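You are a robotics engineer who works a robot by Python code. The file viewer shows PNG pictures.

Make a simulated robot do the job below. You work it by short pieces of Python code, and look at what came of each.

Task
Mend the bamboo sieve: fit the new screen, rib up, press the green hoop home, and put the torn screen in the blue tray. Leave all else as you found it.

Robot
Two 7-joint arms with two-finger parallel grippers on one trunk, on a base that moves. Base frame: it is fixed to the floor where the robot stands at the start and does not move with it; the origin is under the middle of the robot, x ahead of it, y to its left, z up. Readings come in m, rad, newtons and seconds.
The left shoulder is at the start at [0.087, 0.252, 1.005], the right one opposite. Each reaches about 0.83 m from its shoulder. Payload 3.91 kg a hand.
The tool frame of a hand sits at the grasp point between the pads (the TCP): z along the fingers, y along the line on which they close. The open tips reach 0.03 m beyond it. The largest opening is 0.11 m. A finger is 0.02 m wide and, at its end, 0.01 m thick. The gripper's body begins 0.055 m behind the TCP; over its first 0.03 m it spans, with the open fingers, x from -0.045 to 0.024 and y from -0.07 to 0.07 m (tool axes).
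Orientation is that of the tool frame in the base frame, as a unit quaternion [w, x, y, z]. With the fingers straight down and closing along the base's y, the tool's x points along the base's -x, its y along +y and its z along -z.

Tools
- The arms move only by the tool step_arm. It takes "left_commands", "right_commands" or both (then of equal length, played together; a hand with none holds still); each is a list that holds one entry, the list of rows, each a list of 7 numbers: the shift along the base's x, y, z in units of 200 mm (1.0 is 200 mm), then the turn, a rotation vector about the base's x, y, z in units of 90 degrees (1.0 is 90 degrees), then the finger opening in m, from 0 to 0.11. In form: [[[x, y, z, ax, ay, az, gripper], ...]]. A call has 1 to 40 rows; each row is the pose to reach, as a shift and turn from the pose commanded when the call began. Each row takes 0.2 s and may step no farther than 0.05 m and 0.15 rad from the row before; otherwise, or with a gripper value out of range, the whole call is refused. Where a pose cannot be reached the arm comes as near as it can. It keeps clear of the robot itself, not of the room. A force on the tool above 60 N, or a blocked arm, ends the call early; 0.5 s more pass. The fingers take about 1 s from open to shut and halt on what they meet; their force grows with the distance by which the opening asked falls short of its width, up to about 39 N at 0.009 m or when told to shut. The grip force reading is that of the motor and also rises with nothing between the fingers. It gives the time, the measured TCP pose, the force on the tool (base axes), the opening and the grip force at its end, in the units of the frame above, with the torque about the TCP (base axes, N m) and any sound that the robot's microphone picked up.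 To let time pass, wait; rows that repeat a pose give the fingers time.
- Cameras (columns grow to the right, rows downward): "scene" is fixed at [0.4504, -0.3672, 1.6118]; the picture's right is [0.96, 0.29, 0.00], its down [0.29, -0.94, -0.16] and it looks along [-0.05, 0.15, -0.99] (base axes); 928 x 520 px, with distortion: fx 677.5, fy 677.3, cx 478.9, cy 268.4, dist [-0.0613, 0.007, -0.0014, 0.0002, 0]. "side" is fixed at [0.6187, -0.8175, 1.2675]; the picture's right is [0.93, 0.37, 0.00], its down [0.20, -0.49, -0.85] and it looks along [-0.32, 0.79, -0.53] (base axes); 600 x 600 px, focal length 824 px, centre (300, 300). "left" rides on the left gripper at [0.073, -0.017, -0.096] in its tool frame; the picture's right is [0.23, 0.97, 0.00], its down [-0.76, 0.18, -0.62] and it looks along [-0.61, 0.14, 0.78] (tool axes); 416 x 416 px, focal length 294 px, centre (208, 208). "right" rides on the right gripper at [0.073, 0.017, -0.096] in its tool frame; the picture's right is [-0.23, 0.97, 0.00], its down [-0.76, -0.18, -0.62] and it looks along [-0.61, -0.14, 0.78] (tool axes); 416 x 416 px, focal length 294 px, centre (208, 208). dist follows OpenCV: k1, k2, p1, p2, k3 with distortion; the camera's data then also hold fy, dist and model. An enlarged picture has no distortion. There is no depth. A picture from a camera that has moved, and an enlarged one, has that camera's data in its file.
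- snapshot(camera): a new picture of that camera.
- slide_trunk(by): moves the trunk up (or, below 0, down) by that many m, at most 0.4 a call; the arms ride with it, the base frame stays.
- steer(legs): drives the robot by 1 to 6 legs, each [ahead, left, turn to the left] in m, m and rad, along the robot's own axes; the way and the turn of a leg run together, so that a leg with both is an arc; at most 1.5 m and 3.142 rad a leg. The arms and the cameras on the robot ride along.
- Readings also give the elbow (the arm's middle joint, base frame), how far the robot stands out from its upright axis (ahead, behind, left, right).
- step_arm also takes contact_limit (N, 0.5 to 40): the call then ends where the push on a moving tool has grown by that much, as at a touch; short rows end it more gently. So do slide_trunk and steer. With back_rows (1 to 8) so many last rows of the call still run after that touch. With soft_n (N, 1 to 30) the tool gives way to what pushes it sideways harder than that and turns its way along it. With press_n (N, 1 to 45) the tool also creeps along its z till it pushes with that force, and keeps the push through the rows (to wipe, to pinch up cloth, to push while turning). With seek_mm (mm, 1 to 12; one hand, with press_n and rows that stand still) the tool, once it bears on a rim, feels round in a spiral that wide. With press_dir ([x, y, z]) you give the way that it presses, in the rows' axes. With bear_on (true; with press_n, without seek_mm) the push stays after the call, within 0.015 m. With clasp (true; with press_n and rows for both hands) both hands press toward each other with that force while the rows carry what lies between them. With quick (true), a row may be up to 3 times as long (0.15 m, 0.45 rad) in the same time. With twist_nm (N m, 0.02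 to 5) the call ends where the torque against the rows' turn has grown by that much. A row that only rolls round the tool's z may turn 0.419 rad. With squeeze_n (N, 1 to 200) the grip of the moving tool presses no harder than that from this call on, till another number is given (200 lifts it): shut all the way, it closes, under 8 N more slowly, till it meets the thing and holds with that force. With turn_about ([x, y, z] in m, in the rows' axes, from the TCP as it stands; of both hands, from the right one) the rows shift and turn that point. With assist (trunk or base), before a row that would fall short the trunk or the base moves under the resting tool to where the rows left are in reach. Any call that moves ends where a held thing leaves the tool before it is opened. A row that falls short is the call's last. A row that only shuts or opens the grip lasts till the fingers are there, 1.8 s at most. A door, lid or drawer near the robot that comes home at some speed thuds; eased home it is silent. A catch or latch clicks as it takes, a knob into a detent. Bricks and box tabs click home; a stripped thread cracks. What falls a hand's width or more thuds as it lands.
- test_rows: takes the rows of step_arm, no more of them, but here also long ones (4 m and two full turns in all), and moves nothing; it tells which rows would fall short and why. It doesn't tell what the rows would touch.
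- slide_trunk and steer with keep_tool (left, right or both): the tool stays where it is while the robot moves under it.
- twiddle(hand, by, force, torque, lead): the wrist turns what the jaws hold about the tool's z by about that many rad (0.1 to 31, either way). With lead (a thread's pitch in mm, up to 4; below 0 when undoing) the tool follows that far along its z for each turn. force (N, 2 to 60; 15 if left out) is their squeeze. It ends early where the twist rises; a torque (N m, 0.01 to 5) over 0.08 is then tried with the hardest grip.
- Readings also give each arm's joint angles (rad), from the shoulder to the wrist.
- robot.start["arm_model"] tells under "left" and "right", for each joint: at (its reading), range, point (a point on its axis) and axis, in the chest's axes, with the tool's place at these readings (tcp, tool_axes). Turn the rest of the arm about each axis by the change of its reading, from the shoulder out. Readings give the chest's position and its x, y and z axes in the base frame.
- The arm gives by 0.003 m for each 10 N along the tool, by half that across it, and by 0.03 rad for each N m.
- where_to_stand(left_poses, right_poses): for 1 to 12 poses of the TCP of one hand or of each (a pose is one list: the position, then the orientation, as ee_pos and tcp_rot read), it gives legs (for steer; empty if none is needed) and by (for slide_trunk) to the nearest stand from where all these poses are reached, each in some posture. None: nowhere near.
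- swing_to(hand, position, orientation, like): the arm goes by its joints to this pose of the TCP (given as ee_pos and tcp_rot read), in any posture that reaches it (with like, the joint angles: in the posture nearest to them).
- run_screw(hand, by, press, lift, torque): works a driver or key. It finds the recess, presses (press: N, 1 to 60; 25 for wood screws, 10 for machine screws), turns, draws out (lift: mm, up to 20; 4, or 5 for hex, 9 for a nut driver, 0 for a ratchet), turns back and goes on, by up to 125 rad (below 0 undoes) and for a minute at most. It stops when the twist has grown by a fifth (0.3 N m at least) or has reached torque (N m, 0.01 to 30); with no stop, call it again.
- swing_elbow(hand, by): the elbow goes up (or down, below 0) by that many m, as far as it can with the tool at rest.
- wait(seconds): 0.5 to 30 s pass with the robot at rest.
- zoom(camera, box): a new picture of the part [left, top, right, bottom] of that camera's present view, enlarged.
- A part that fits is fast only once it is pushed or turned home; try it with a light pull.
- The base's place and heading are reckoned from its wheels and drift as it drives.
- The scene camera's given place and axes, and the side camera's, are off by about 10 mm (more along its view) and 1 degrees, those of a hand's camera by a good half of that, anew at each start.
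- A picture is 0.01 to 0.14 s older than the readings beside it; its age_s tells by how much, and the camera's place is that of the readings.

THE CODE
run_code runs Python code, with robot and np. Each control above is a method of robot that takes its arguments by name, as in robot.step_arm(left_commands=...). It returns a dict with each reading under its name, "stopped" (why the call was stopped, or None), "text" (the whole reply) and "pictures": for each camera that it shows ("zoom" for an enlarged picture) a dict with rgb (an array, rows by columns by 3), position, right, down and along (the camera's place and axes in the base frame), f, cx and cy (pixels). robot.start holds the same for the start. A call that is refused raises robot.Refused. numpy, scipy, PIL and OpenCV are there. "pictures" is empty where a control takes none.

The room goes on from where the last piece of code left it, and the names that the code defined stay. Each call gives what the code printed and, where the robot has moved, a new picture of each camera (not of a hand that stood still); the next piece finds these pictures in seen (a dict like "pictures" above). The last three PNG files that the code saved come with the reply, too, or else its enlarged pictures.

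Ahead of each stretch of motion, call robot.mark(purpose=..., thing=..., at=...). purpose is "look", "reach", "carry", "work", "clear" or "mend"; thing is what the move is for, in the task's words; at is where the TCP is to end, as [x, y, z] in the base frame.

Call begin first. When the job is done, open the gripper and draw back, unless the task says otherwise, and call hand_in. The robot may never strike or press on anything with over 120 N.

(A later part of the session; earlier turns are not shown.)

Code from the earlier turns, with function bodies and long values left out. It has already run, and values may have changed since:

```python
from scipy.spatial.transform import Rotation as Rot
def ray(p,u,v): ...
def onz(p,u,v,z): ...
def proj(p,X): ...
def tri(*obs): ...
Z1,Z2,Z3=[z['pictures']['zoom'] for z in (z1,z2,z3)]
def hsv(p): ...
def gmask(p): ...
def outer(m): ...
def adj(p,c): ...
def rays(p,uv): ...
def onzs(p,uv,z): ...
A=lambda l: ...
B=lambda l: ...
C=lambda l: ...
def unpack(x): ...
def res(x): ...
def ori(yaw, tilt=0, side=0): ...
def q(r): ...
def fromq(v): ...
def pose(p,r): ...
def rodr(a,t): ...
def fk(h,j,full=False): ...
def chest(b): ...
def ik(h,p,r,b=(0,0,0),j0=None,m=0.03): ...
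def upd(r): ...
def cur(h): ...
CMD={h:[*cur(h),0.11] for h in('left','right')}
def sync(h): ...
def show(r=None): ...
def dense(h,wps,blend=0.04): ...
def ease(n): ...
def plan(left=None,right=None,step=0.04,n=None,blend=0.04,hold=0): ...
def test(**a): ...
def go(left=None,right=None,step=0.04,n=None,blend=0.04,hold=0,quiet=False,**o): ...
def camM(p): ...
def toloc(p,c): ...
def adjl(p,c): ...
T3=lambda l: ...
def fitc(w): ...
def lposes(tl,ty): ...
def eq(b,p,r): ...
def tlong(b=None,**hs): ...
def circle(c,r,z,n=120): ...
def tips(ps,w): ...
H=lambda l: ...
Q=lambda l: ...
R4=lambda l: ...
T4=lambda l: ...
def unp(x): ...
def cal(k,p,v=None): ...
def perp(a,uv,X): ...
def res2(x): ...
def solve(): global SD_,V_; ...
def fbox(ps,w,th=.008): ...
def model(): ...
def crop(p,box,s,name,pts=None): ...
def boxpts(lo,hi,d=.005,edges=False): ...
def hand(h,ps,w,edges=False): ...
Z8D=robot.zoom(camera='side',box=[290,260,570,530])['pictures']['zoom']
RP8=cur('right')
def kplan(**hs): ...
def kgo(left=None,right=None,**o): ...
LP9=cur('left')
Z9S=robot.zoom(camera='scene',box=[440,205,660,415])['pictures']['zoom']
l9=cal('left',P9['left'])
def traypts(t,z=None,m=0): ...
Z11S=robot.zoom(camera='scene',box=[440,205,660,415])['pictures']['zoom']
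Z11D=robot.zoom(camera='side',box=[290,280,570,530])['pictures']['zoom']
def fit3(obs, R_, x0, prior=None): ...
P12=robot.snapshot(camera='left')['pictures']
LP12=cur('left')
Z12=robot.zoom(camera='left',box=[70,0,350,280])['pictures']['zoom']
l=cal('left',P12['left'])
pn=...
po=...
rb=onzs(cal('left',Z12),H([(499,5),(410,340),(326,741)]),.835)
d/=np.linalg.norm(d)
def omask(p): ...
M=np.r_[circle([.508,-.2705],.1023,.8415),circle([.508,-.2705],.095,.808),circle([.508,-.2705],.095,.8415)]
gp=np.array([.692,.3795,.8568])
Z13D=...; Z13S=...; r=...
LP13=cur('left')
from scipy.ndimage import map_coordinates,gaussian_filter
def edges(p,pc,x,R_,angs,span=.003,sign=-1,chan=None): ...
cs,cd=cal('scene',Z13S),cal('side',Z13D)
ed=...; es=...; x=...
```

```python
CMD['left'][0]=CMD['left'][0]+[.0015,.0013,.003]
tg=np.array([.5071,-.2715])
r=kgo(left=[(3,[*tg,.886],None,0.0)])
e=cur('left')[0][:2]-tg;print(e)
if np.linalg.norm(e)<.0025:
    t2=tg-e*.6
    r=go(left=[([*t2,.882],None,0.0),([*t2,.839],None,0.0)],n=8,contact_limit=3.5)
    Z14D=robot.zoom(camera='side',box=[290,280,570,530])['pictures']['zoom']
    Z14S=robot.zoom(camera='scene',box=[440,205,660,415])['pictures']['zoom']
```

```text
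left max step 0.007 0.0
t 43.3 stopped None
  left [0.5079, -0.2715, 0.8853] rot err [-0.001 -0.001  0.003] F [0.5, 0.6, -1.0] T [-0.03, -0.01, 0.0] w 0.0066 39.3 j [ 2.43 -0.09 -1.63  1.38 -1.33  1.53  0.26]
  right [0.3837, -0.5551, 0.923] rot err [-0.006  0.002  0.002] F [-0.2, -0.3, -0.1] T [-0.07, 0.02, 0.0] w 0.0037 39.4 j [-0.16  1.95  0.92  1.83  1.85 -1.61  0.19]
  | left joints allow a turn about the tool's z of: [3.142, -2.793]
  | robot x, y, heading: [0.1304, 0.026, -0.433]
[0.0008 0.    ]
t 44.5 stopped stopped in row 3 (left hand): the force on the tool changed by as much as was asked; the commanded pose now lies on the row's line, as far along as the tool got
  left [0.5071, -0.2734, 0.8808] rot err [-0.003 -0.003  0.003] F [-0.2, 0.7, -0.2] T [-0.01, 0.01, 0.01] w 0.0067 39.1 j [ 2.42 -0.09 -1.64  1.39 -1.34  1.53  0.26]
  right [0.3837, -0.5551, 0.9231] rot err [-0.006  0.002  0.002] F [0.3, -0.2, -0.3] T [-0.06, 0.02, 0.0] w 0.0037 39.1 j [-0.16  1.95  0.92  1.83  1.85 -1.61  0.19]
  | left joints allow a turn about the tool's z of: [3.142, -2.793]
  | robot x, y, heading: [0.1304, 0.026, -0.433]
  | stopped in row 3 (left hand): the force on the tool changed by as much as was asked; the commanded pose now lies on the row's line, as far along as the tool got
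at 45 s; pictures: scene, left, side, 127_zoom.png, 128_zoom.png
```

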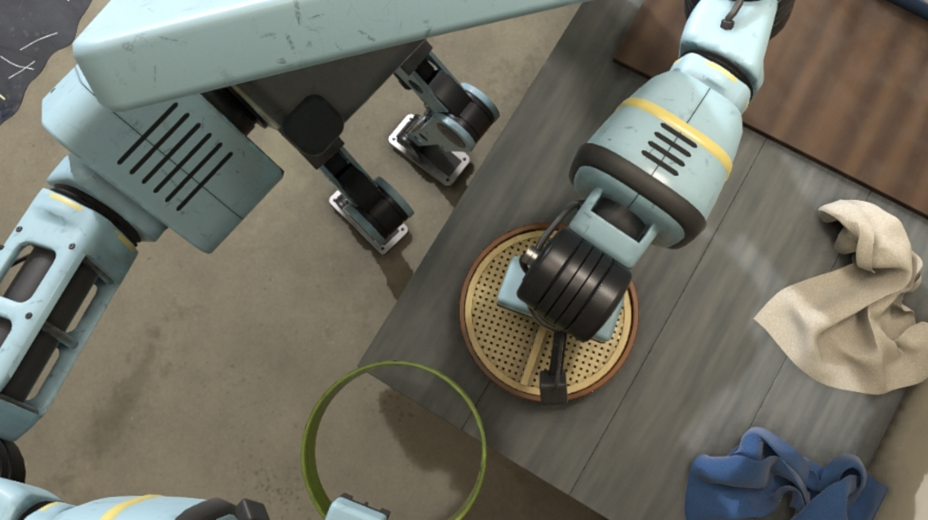

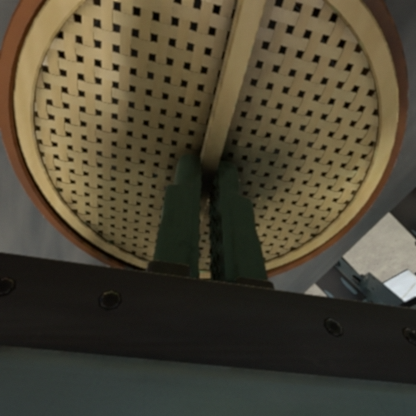

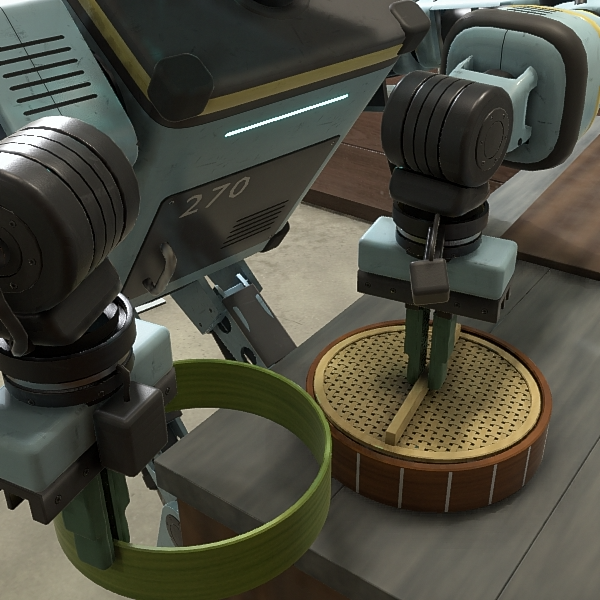

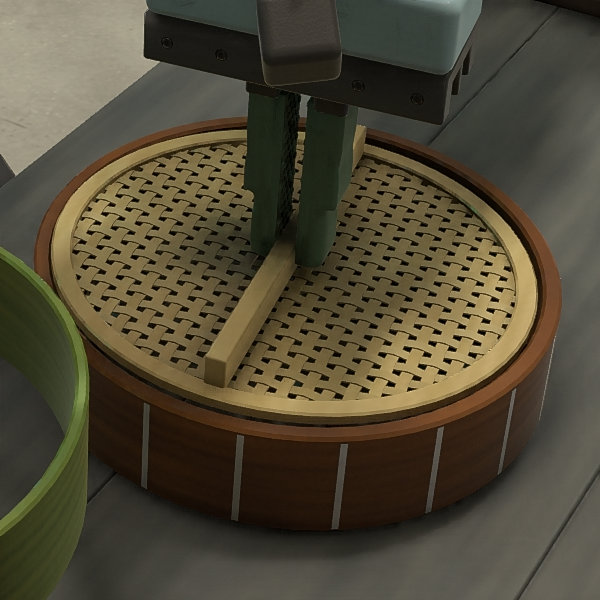

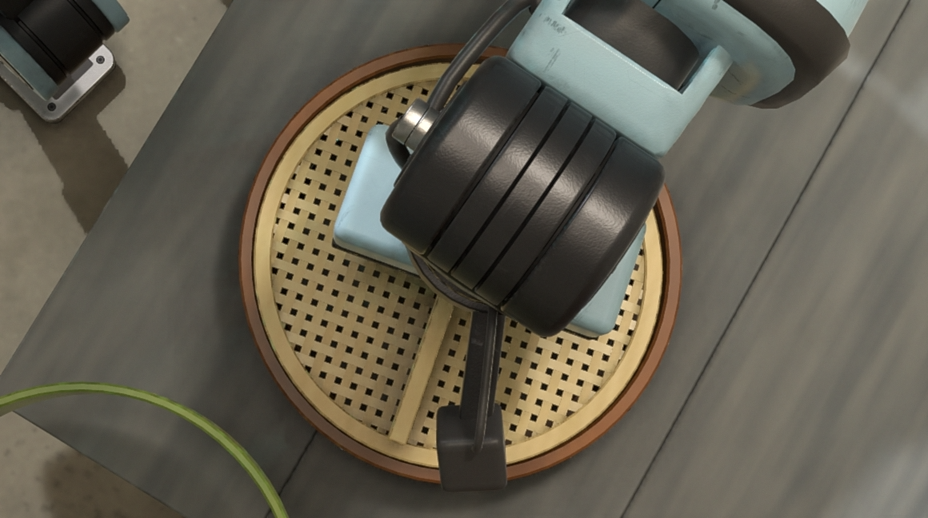

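```python
P14=dict(seen);LP14=cur('left')
x=np.array([.5078,-.2725,.8468,0,-.02]);cs,cd=cal('scene',Z14S),cal('side',Z14D)
for it in range(3):
    es=edges(Z14S,cs,x,.0937,np.r_[115:275:10,310:400:10],chan=[0,1,0]);ed=edges(Z14D,cd,x,.0937,np.r_[20:80:8,125:185:8],span=.004,chan=[0,1,0])
    x,e=fit3([(cs,es),(cd,ed)],.0937,x[:3]);print(x,e,x[:3]-LP14[0])
o=outer(omask(Z14S));w_=onzs(cs,o,.8415);k=(np.linalg.norm(w_[:,:2]-[.507,-.27],axis=1)>.1)&(w_[:,1]>-.3);print(fitc(w_[k]))
crop(Z14S,(220,20,700,500),2,'a.png',es);crop(Z14D,(0,70,600,550),2,'b.png',np.r_[ed])
```

```text
[ 0.5064 -0.2726  0.8446  0.0107 -0.0028] 0.0026 [-0.0007  0.0008 -0.0362]
[ 0.5068 -0.2724  0.8452 -0.0103 -0.0421] 0.0007 [-0.0003  0.001  -0.0356]
[ 0.5068 -0.2723  0.8454 -0.0115 -0.0481] 0.0007 [-0.0003  0.0011 -0.0354]
(array([ 0.5076, -0.271 ,  0.1024]), np.float64(0.001))
at 45 s; pictures: a.png, b.png
```

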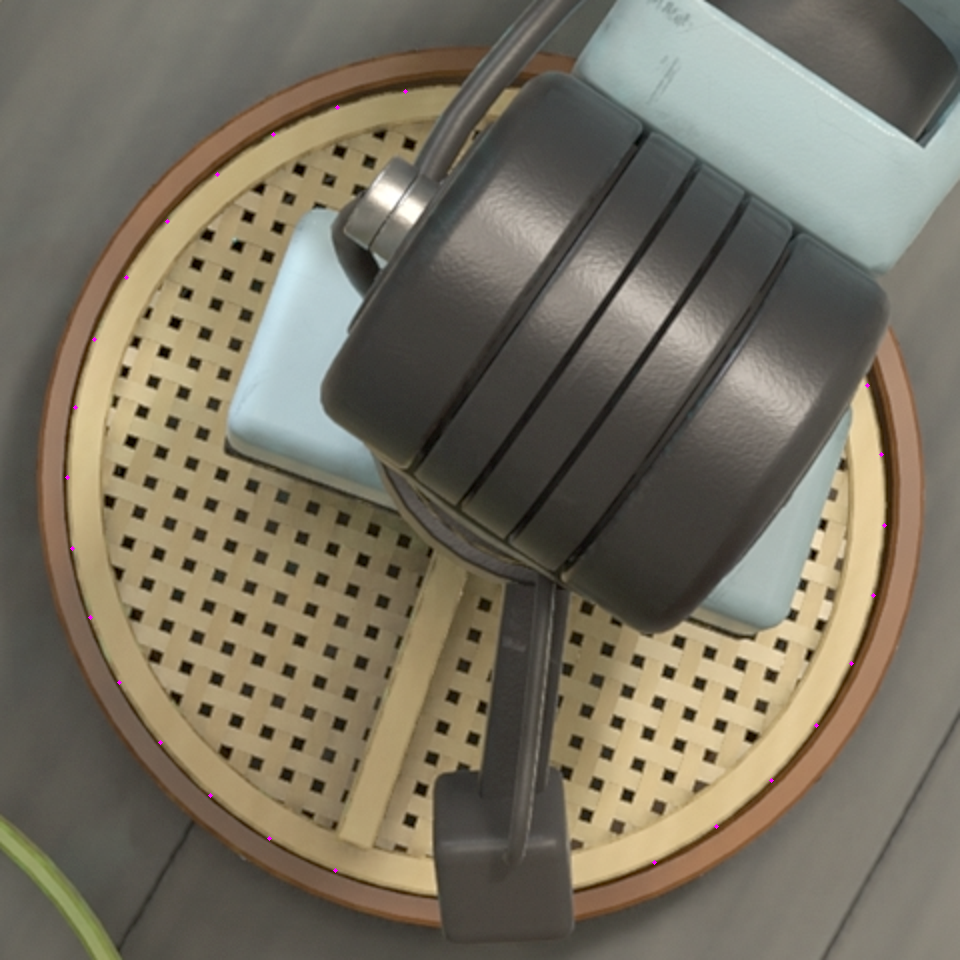

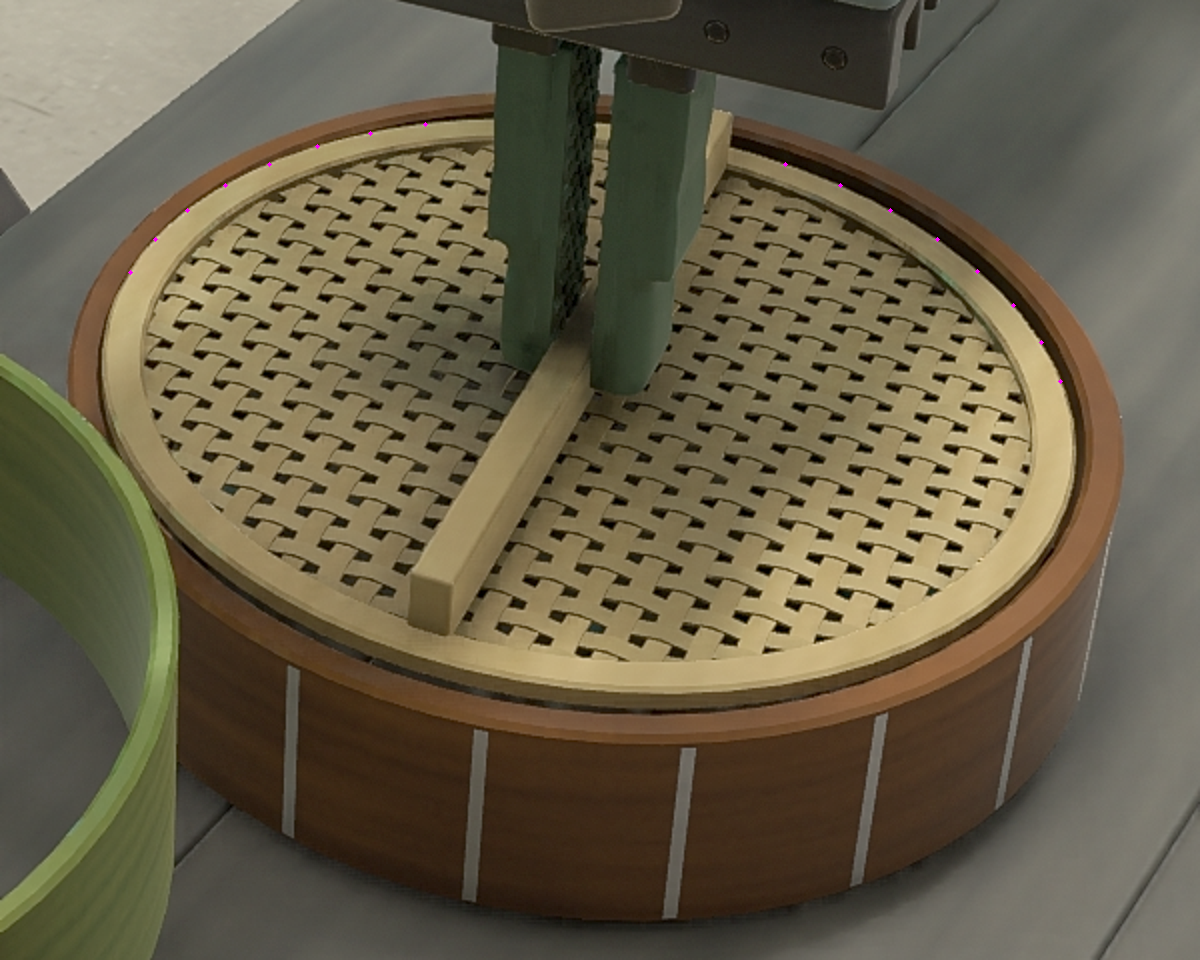

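```python
R2=Rot.from_rotvec([.04,-.008,0])*CMD['left'][1]
r=go(left=[([.5078,-.2713,.8805],None,0.0),([.5078,-.2715,.870],None,0.0),([.5075,-.2731,.855],R2,0.0),([.5075,-.2731,.840],R2,0.0)],n=12,blend=.001,contact_limit=4)
Z15D=robot.zoom(camera='side',box=[290,280,570,530])['pictures']['zoom']
Z15S=robot.zoom(camera='scene',box=[440,205,660,415])['pictures']['zoom']
```

```text
t 47.3 stopped stopped in row 11 (left hand): the force on the tool changed by as much as was asked; the commanded pose now lies on the row's line, as far along as the tool got
  left [0.5084, -0.2714, 0.846] rot err [ 0.001 -0.003  0.003] F [0.2, -0.3, -0.3] T [0.0, 0.08, -0.02] w 0.0067 38.9 j [ 2.37 -0.11 -1.69  1.37 -1.36  1.52  0.26]
  right [0.3836, -0.555, 0.923] rot err [-0.006  0.002  0.002] F [-0.1, 0.4, -0.1] T [-0.03, -0.02, 0.01] w 0.0037 39.1 j [-0.16  1.95  0.92  1.83  1.85 -1.61  0.19]
  | left joints allow a turn about the tool's z of: [3.142, -2.793]
  | robot x, y, heading: [0.1304, 0.026, -0.433]
  | stopped in row 11 (left hand): the force on the tool changed by as much as was asked; the commanded pose now lies on the row's line, as far along as the tool got
at 47 s; pictures: scene, left, side, 131_zoom.png, 132_zoom.png
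```

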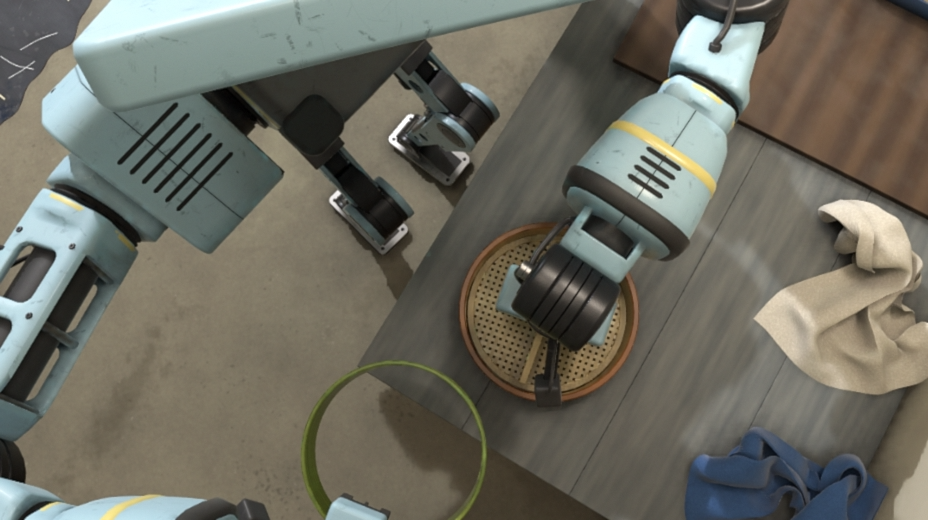

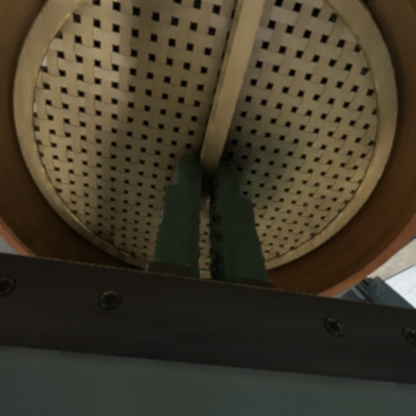

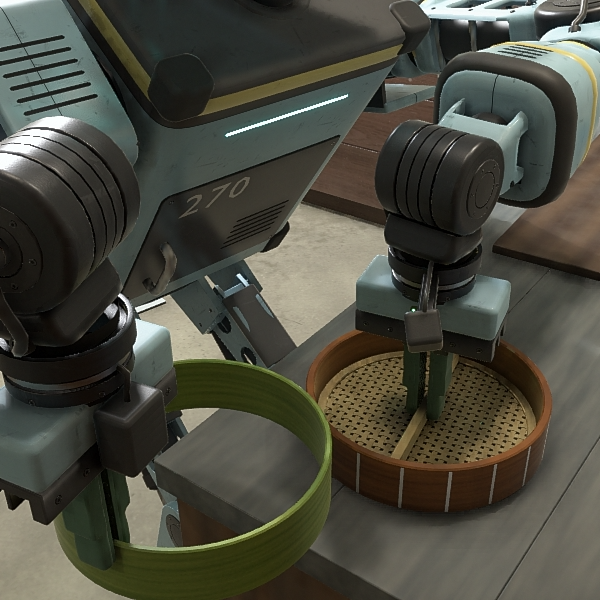

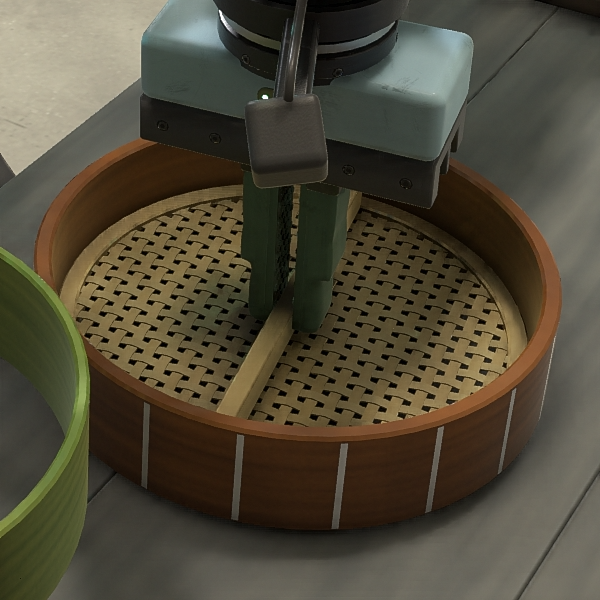

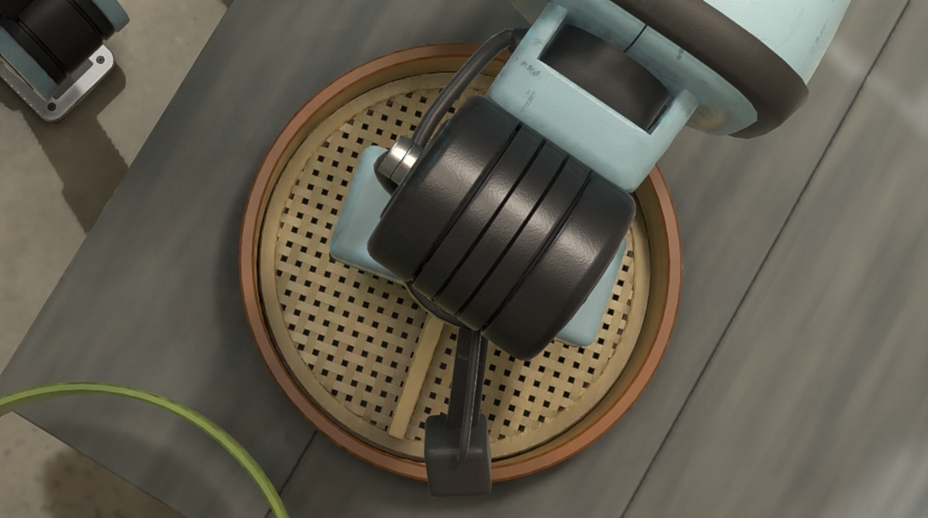

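```python
o=outer(omask(Z15S));w_=onzs(cal('scene',Z15S),o,.8415);k=(np.linalg.norm(w_[:,:2]-[.508,-.27],axis=1)>.1)&(w_[:,1]>-.3);fc,e=fitc(w_[k]);print(fc,e);FC=fc[:2]
ZH=robot.zoom(camera='scene',box=[280,350,510,520])['pictures']['zoom']
ZG=robot.zoom(camera='side',box=[50,300,350,600])['pictures']['zoom']
pR,rR=cur('right')
x=np.r_[pR+[.009,.092,-.0185],0,0];print(x)
M=np.r_[circle(x[:2],.0946,x[2]),circle(x[:2],.0946,x[2]-.046)]
crop(ZH,(200,0,760,520),2,'a.png',proj(cal('scene',ZH),M));crop(ZG,(0,100,600,600),2,'b.png',proj(cal('side',ZG),M))
x8=np.r_[RP8[0]+[.009,.092,-.0185],0,0];M=np.r_[circle(x8[:2],.0946,x8[2])]
crop(Z8D,(0,70,600,550),2,'c.png',proj(cal('side',Z8D),M))
```

```text
[ 0.5074 -0.2707  0.1023] 0.0015
[ 0.3926 -0.463   0.9045  0.      0.    ]
at 47 s; pictures: a.png, b.png, c.png
```

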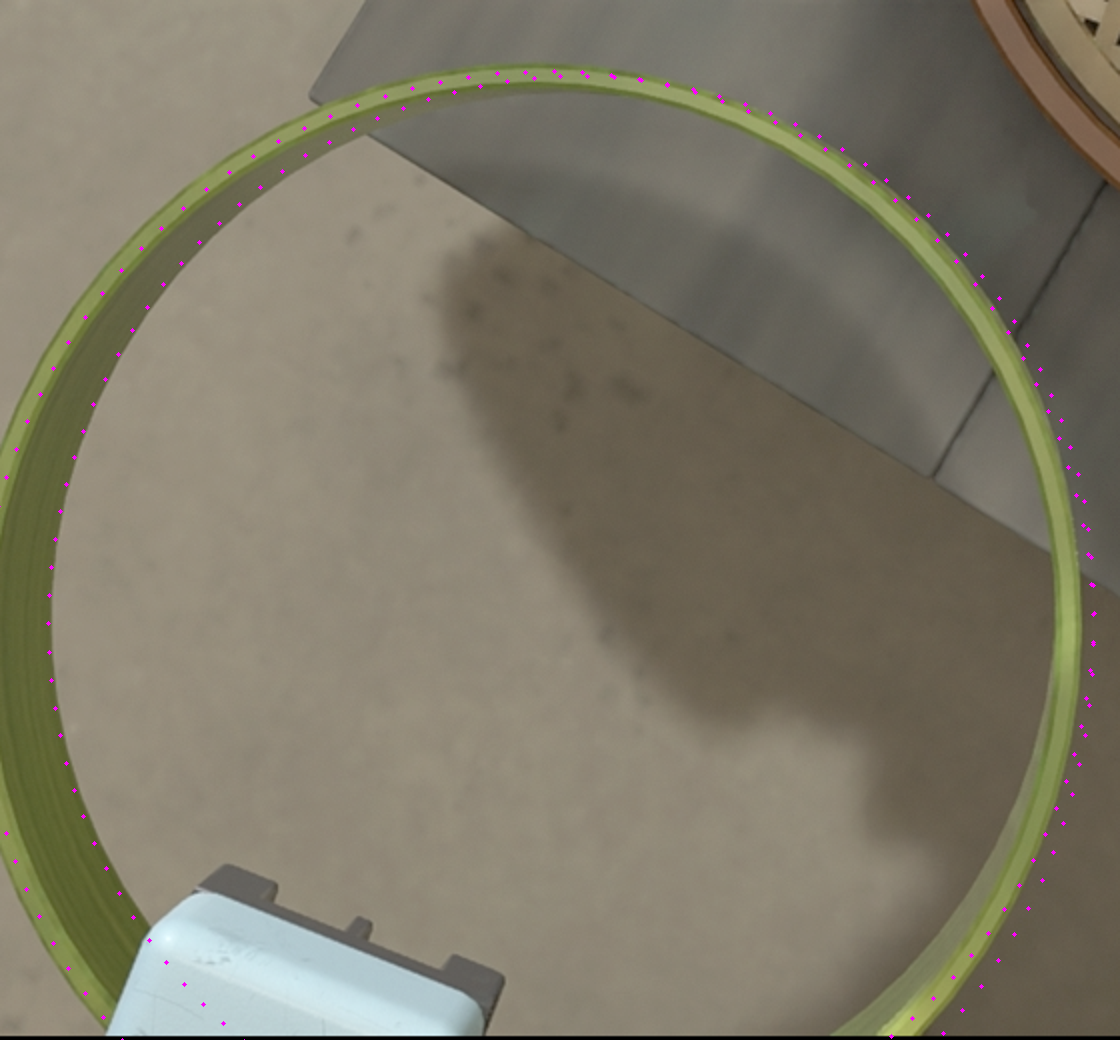

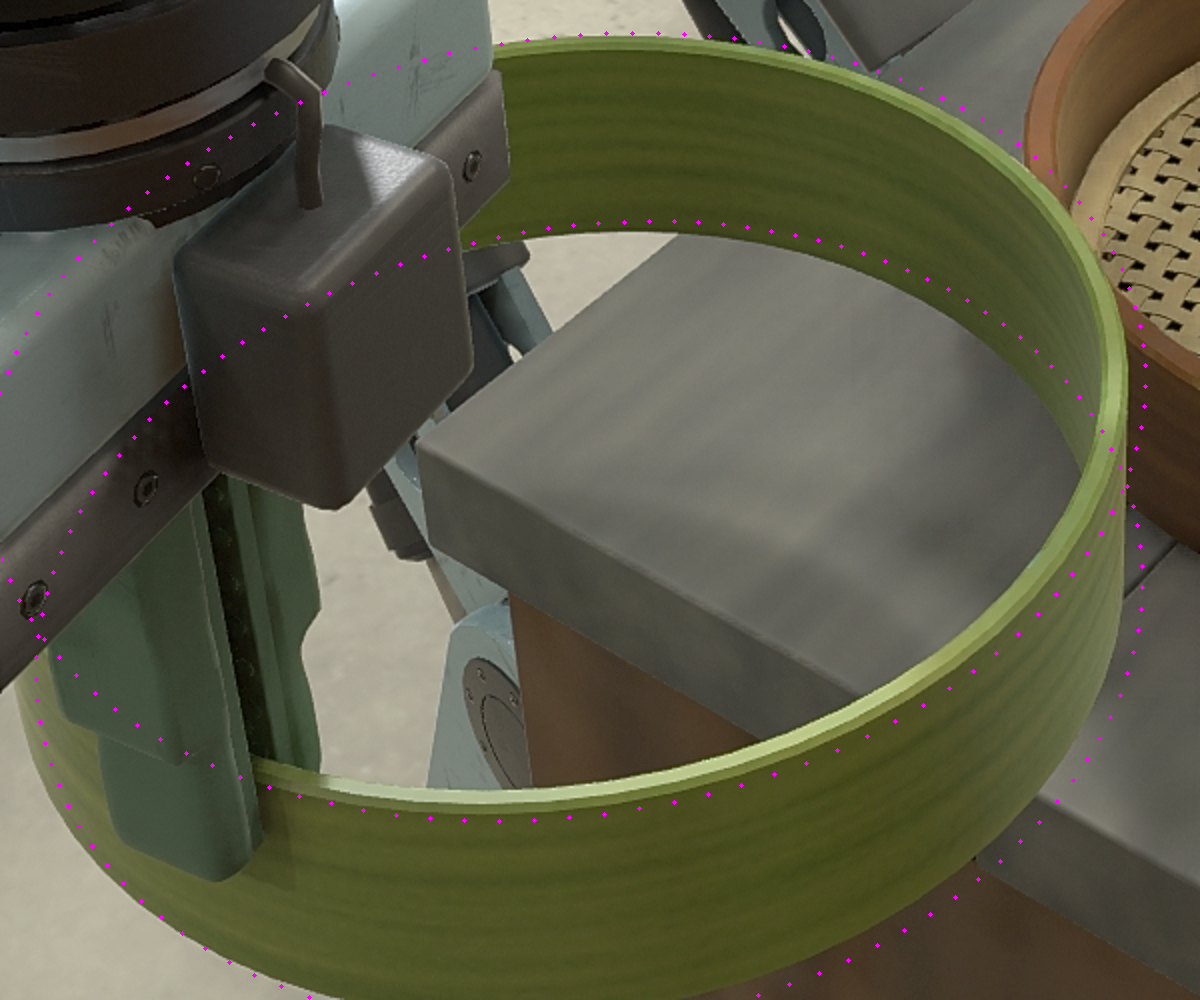

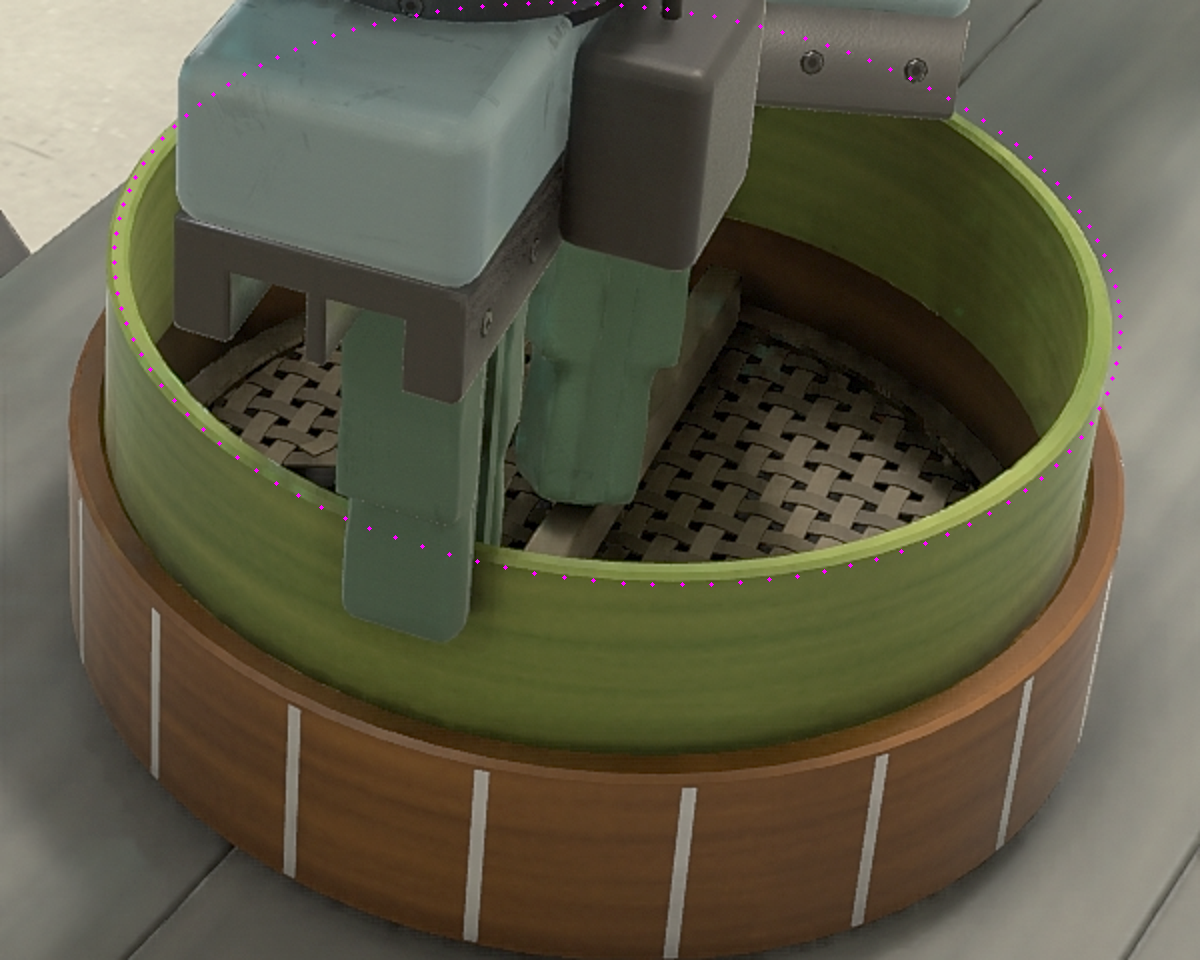

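```python
robot.mark(purpose='clear',thing='new screen',at=[.519,-.15,.955])
r=go(left=[(None,None,.022)],n=1,quiet=True)
CMD['right'][0]=np.array([.3828,-.5555,.924])
RR=Rot.from_rotvec([.012,0,0])*CMD['right'][1]
robot.mark(purpose='carry',thing='green hoop',at=[.4995,-.3625,.877])
r=kgo(left=[(3,[.509,-.268,.90],None,.022),(8,[.519,-.15,.955],ori(85.4),0.0)],
      right=[(4,None,None,0.0),(12,[.4965,-.3675,.924],RR,0.0),(14,[.4995,-.3625,.916],RR,0.0)])
Z16D=robot.zoom(camera='side',box=[290,260,570,530])['pictures']['zoom']
Z16S=robot.zoom(camera='scene',box=[440,205,660,415])['pictures']['zoom']
```

```text
left max step 0.037 0.012
right max step 0.04 0.002
t 51.0 stopped None
  left [0.5181, -0.1514, 0.9565] rot err [ 0.001 -0.004  0.002] F [0.1, -0.2, 0.3] T [0.02, -0.02, -0.03] w 0.0 30.8 j [ 2.54  0.27 -1.52  1.8  -1.21  1.62  0.34]
  right [0.5009, -0.3612, 0.916] rot err [-0.008  0.002  0.   ] F [0.0, 0.1, -1.2] T [-0.08, 0.02, 0.0] w 0.0037 38.5 j [-0.31  2.49  1.04  1.85  2.04 -1.36  0.65]
  | left joints allow a turn about the tool's z of: [3.316, -2.793]
  | right joints allow a turn about the tool's z of: [2.443, -3.665]
  | robot x, y, heading: [0.1304, 0.026, -0.433]
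at 51 s; pictures: scene, right, left, side, 139_zoom.png, 140_zoom.png
```

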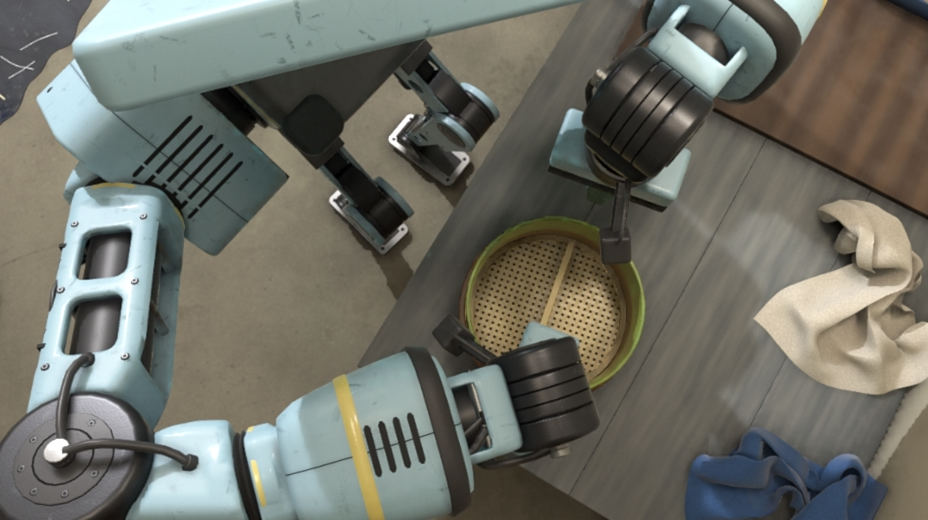

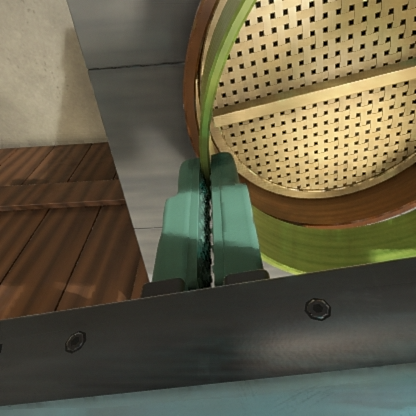

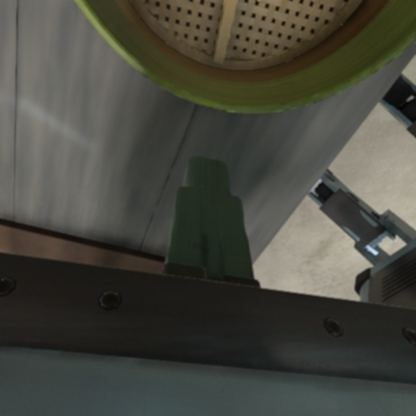

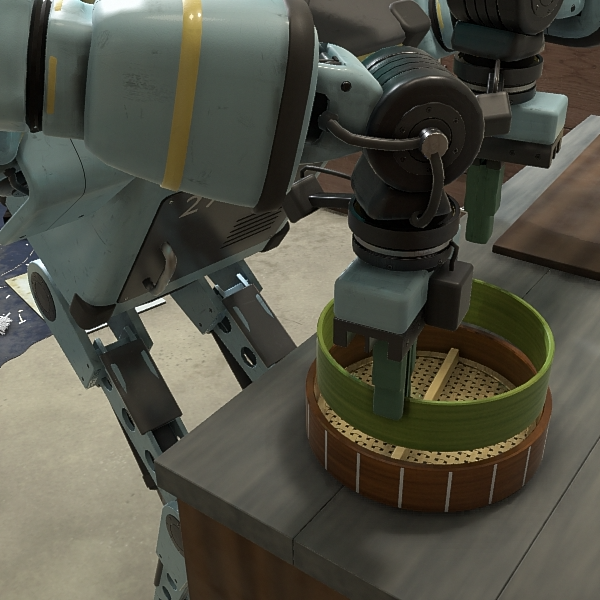

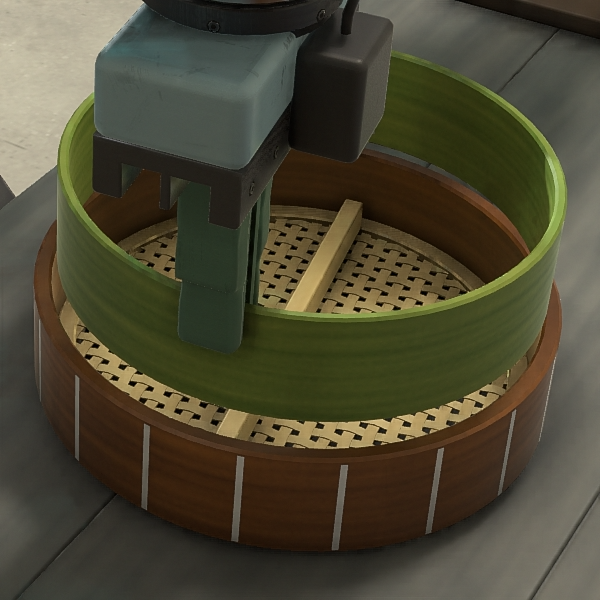

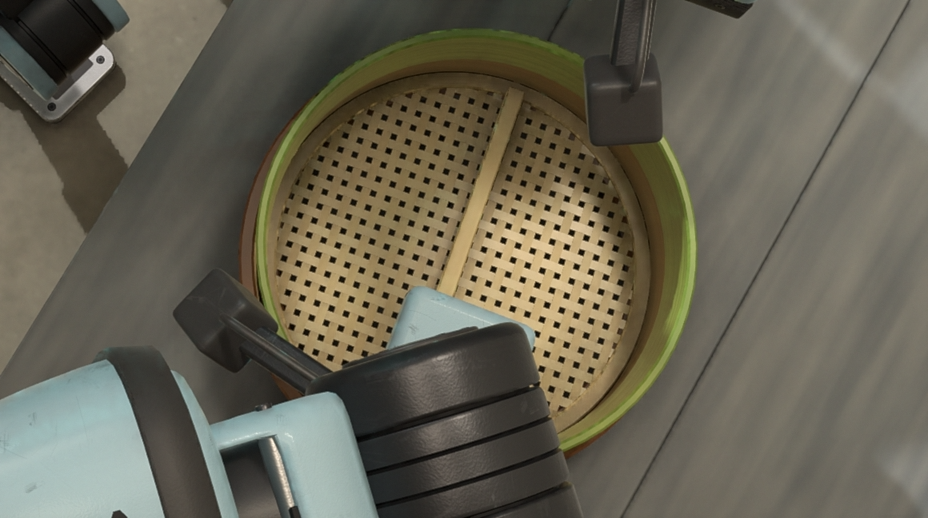

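```python
P16=dict(seen);RP16=cur('right')
GCH=[-.6,1,-.5]
def hoopfit(zs,zd,x,angs_s,angs_d,angs_n,save=True):
    cs,cd=cal('scene',zs),cal('side',zd);x=np.array(x,float)
    for it in range(4):
        es=edges(zs,cs,x,.0946,angs_s,chan=GCH);ed=edges(zd,cd,x,.0946,angs_d,span=.004,chan=GCH);en=edges(zd,cd,x,.0946,angs_n,span=.003,chan=[0,1,0])
        x,e=fit3([(cs,es),(cd,ed),(cd,en)],.0946,x[:3])
    if save:crop(zs,(220,20,710,500),2,'a.png',es);crop(zd,(0,40,600,560),2,'b.png',np.r_[ed,en])
    return x,e
print('start',hoopfit(Z1,Z2,[.5052,-.2684,.857,0,0],np.r_[-30:55:10,90:205:10],np.r_[20:90:8,165:190:8],np.r_[215:240:8,290:370:10],False))
x,e=hoopfit(Z16S,Z16D,[.5085,-.269,.8975,0,0],np.r_[-30:55:10,90:205:10],np.r_[20:90:8,165:190:8],np.r_[215:240:8,290:370:10]);print(x,e,x[:3]-RP16[0],'bottom centre',x[:2]+.046*x[3:])
print('frame',fitc(onzs(cal('side',Z16D),[(77,376),(147,425.5),(241,457),(345,465),(441,449),(515,409),(34,300),(562,320)],.8415)))
```

```text
start (array([ 0.5053, -0.2681,  0.8568,  0.0002,  0.0022]), np.float64(0.0022))
[ 0.5092 -0.2692  0.8992 -0.0239 -0.0013] 0.0028 [ 0.0083  0.092  -0.0168] bottom centre [ 0.5081 -0.2693]
frame (array([ 0.5076, -0.2709,  0.1025]), np.float64(0.0002))
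at 51 s; pictures: a.png, b.png
```

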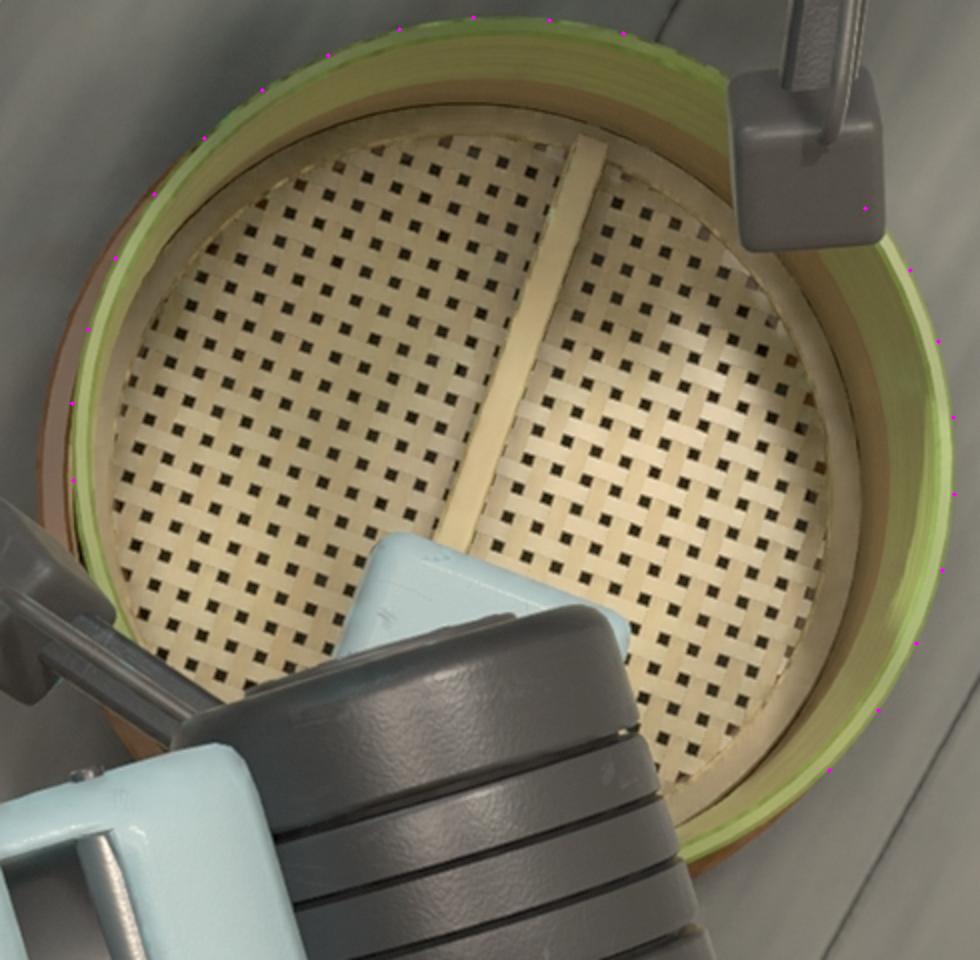

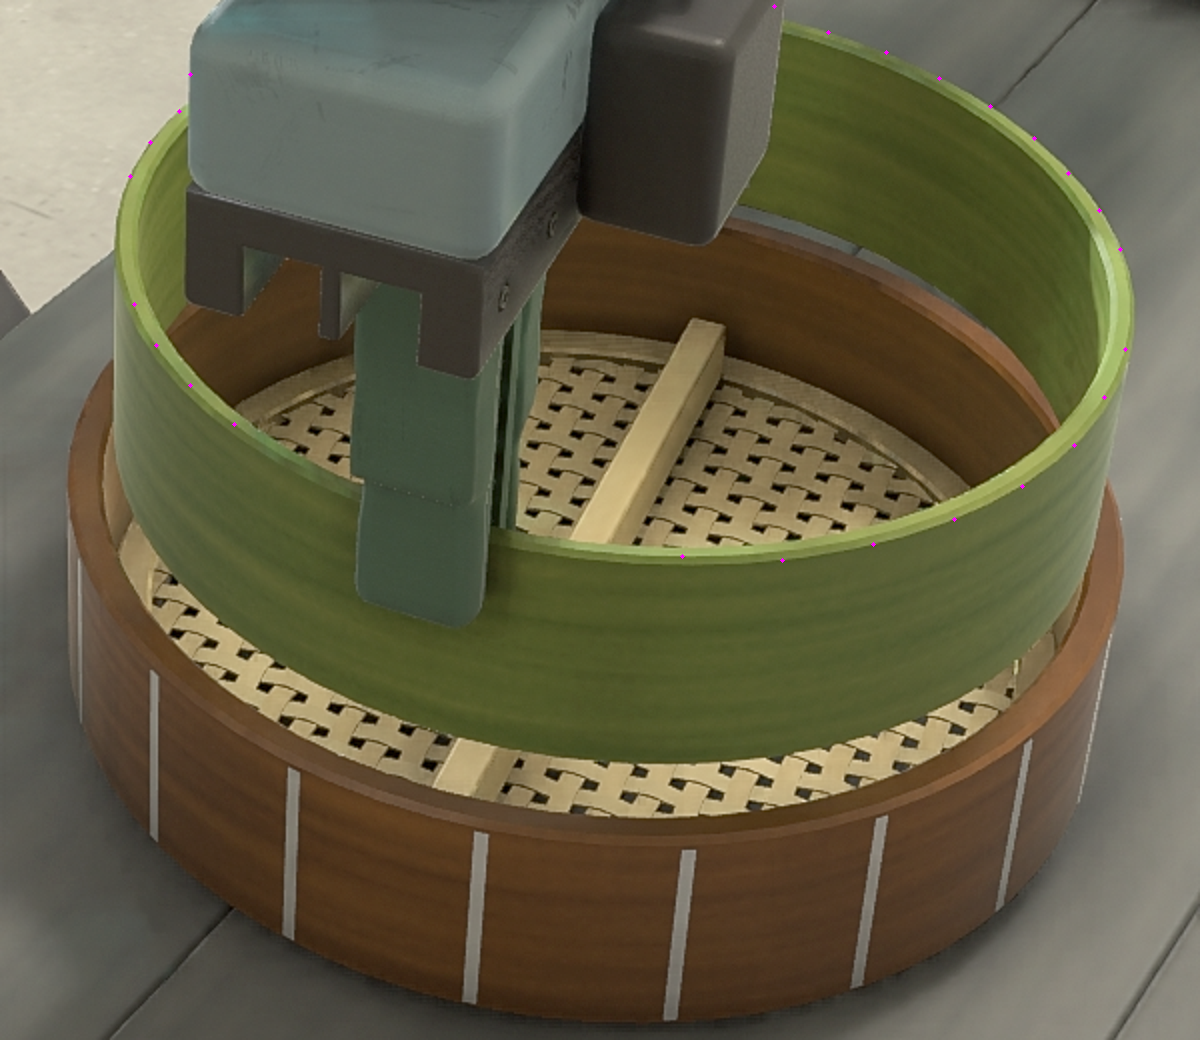

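```python
RR2=Rot.from_rotvec([0,-.02,0])*CMD['right'][1]
r=kgo(right=[(2,CMD['right'][0]+[-.0016,-.001,-.006],RR2,0.0)])
loc=RP16[1].inv().apply(np.array([.5081,-.2693,.853])-RP16[0]);p,rr=cur('right');bc=p+rr.apply(loc);e=bc[:2]-[.5076,-.2705];print(bc,e)
if np.linalg.norm(e)<.003:
    t2=CMD['right'][0][:2]-.7*e
    r=go(right=[([*t2,.908],None,0.0),([*t2,.872],None,0.0)],n=9,blend=.001,contact_limit=5)
    p,rr=cur('right');print(p+rr.apply(loc))
    Z17D=robot.zoom(camera='side',box=[290,280,570,530])['pictures']['zoom']
    Z17S=robot.zoom(camera='scene',box=[440,205,660,415])['pictures']['zoom']
```

```text
right max step 0.003 0.01
t 51.8 stopped None
  left [0.5181, -0.1513, 0.9566] rot err [ 0.001 -0.004  0.002] F [0.2, 0.1, -0.4] T [-0.01, -0.01, -0.02] w 0.0 30.4 j [ 2.54  0.27 -1.52  1.8  -1.21  1.62  0.34]
  right [0.4984, -0.3626, 0.9094] rot err [-0.006  0.008 -0.   ] F [1.0, 0.3, -1.4] T [-0.04, 0.01, 0.0] w 0.0037 39.1 j [-0.31  2.47  1.03  1.87  2.01 -1.33  0.66]
  | right joints allow a turn about the tool's z of: [2.443, -3.665]
  | robot x, y, heading: [0.1304, 0.026, -0.433]
[ 0.5065 -0.2706  0.8466] [-0.0011 -0.0001]
t 54.2 stopped stopped in row 9 (right hand): the force on the tool changed by as much as was asked; the commanded pose now lies on the row's line, as far along as the tool got
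  left [0.518, -0.1513, 0.9566] rot err [ 0.001 -0.004  0.002] F [0.4, 0.0, 0.2] T [0.02, -0.02, 0.01] w 0.0 30.5 j [ 2.54  0.27 -1.52  1.8  -1.21  1.62  0.34]
  right [0.4996, -0.3637, 0.8767] rot err [-0.006  0.012 -0.   ] F [0.3, 0.0, 1.3] T [-0.05, 0.14, -0.01] w 0.0037 38.8 j [-0.36  2.48  1.    1.89  1.96 -1.26  0.68]
  | right joints allow a turn about the tool's z of: [2.269, -3.665]
  | robot x, y, heading: [0.1304, 0.026, -0.433]
  | heard: snap
  | stopped in row 9 (right hand): the force on the tool changed by as much as was asked; the commanded pose now lies on the row's line, as far along as the tool got
[ 0.5074 -0.2717  0.8139]
at 54 s; pictures: scene, right, side, 145_zoom.png, 146_zoom.png
```

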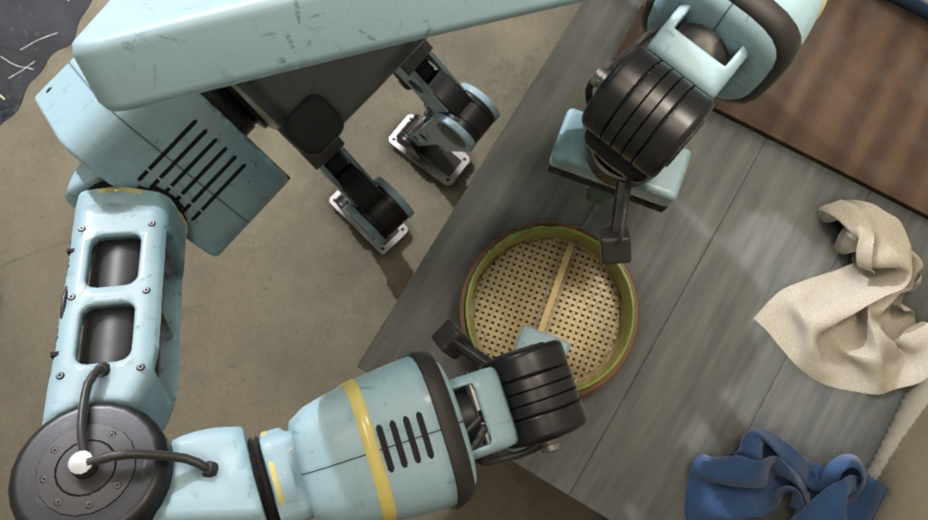

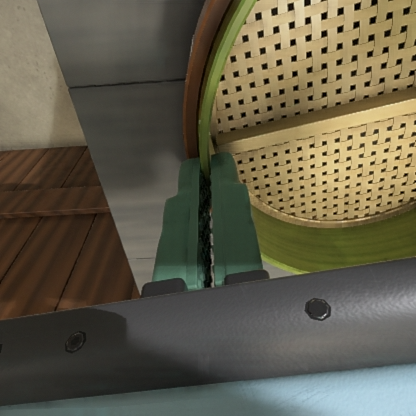

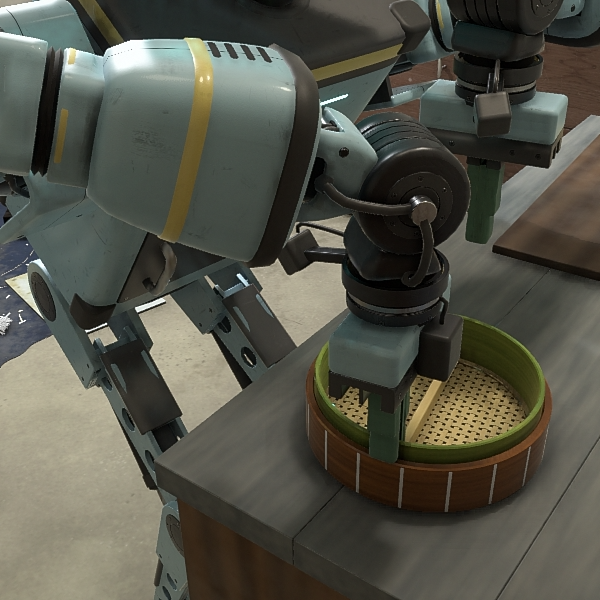

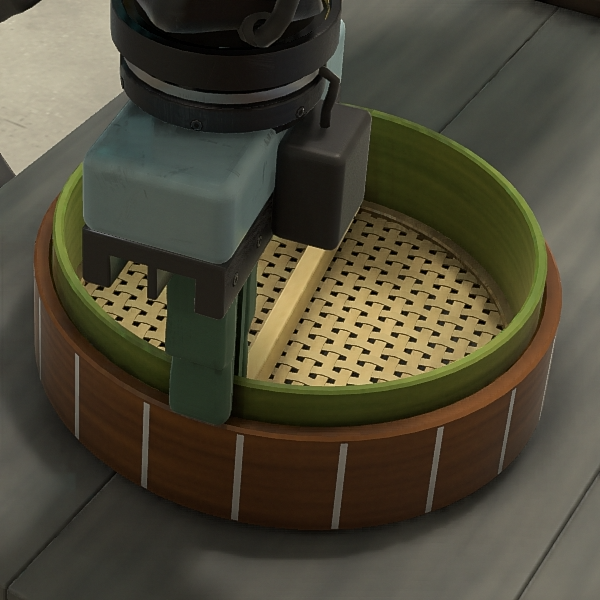

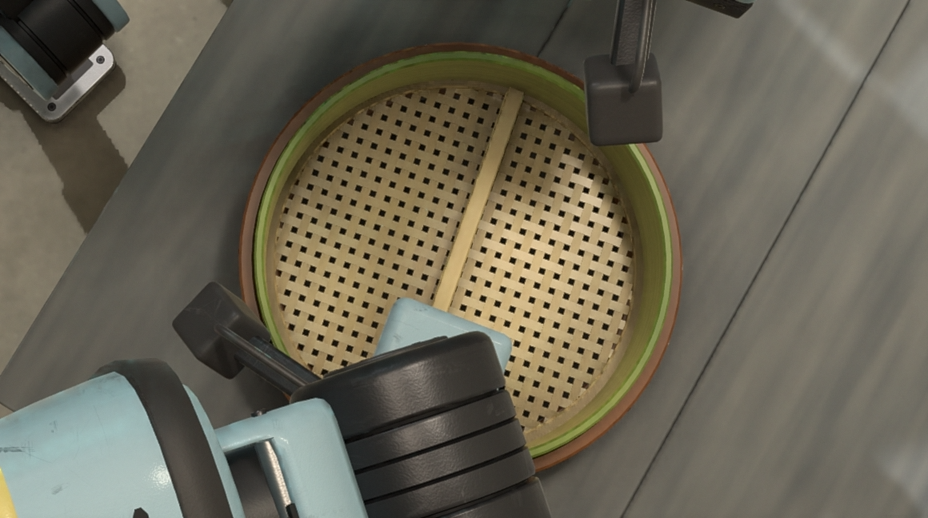

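```python
aS,aD,aN=np.r_[-30:45:10,90:205:10],np.r_[20:90:8,178:190:6],np.r_[215:235:8,290:370:10]
print('start',hoopfit(Z1,Z2,[.5052,-.2684,.857,0,0],aS,aD,aN,False))
print('now',hoopfit(Z17S,Z17D,[.5076,-.271,.858,0,0],aS,aD,aN))
```

```text
start (array([ 0.5053, -0.2682,  0.8569, -0.0016,  0.0021]), np.float64(0.0022))
now (array([ 0.5076, -0.2706,  0.8569,  0.0012,  0.0018]), np.float64(0.0007))
at 54 s; pictures: a.png, b.png
```

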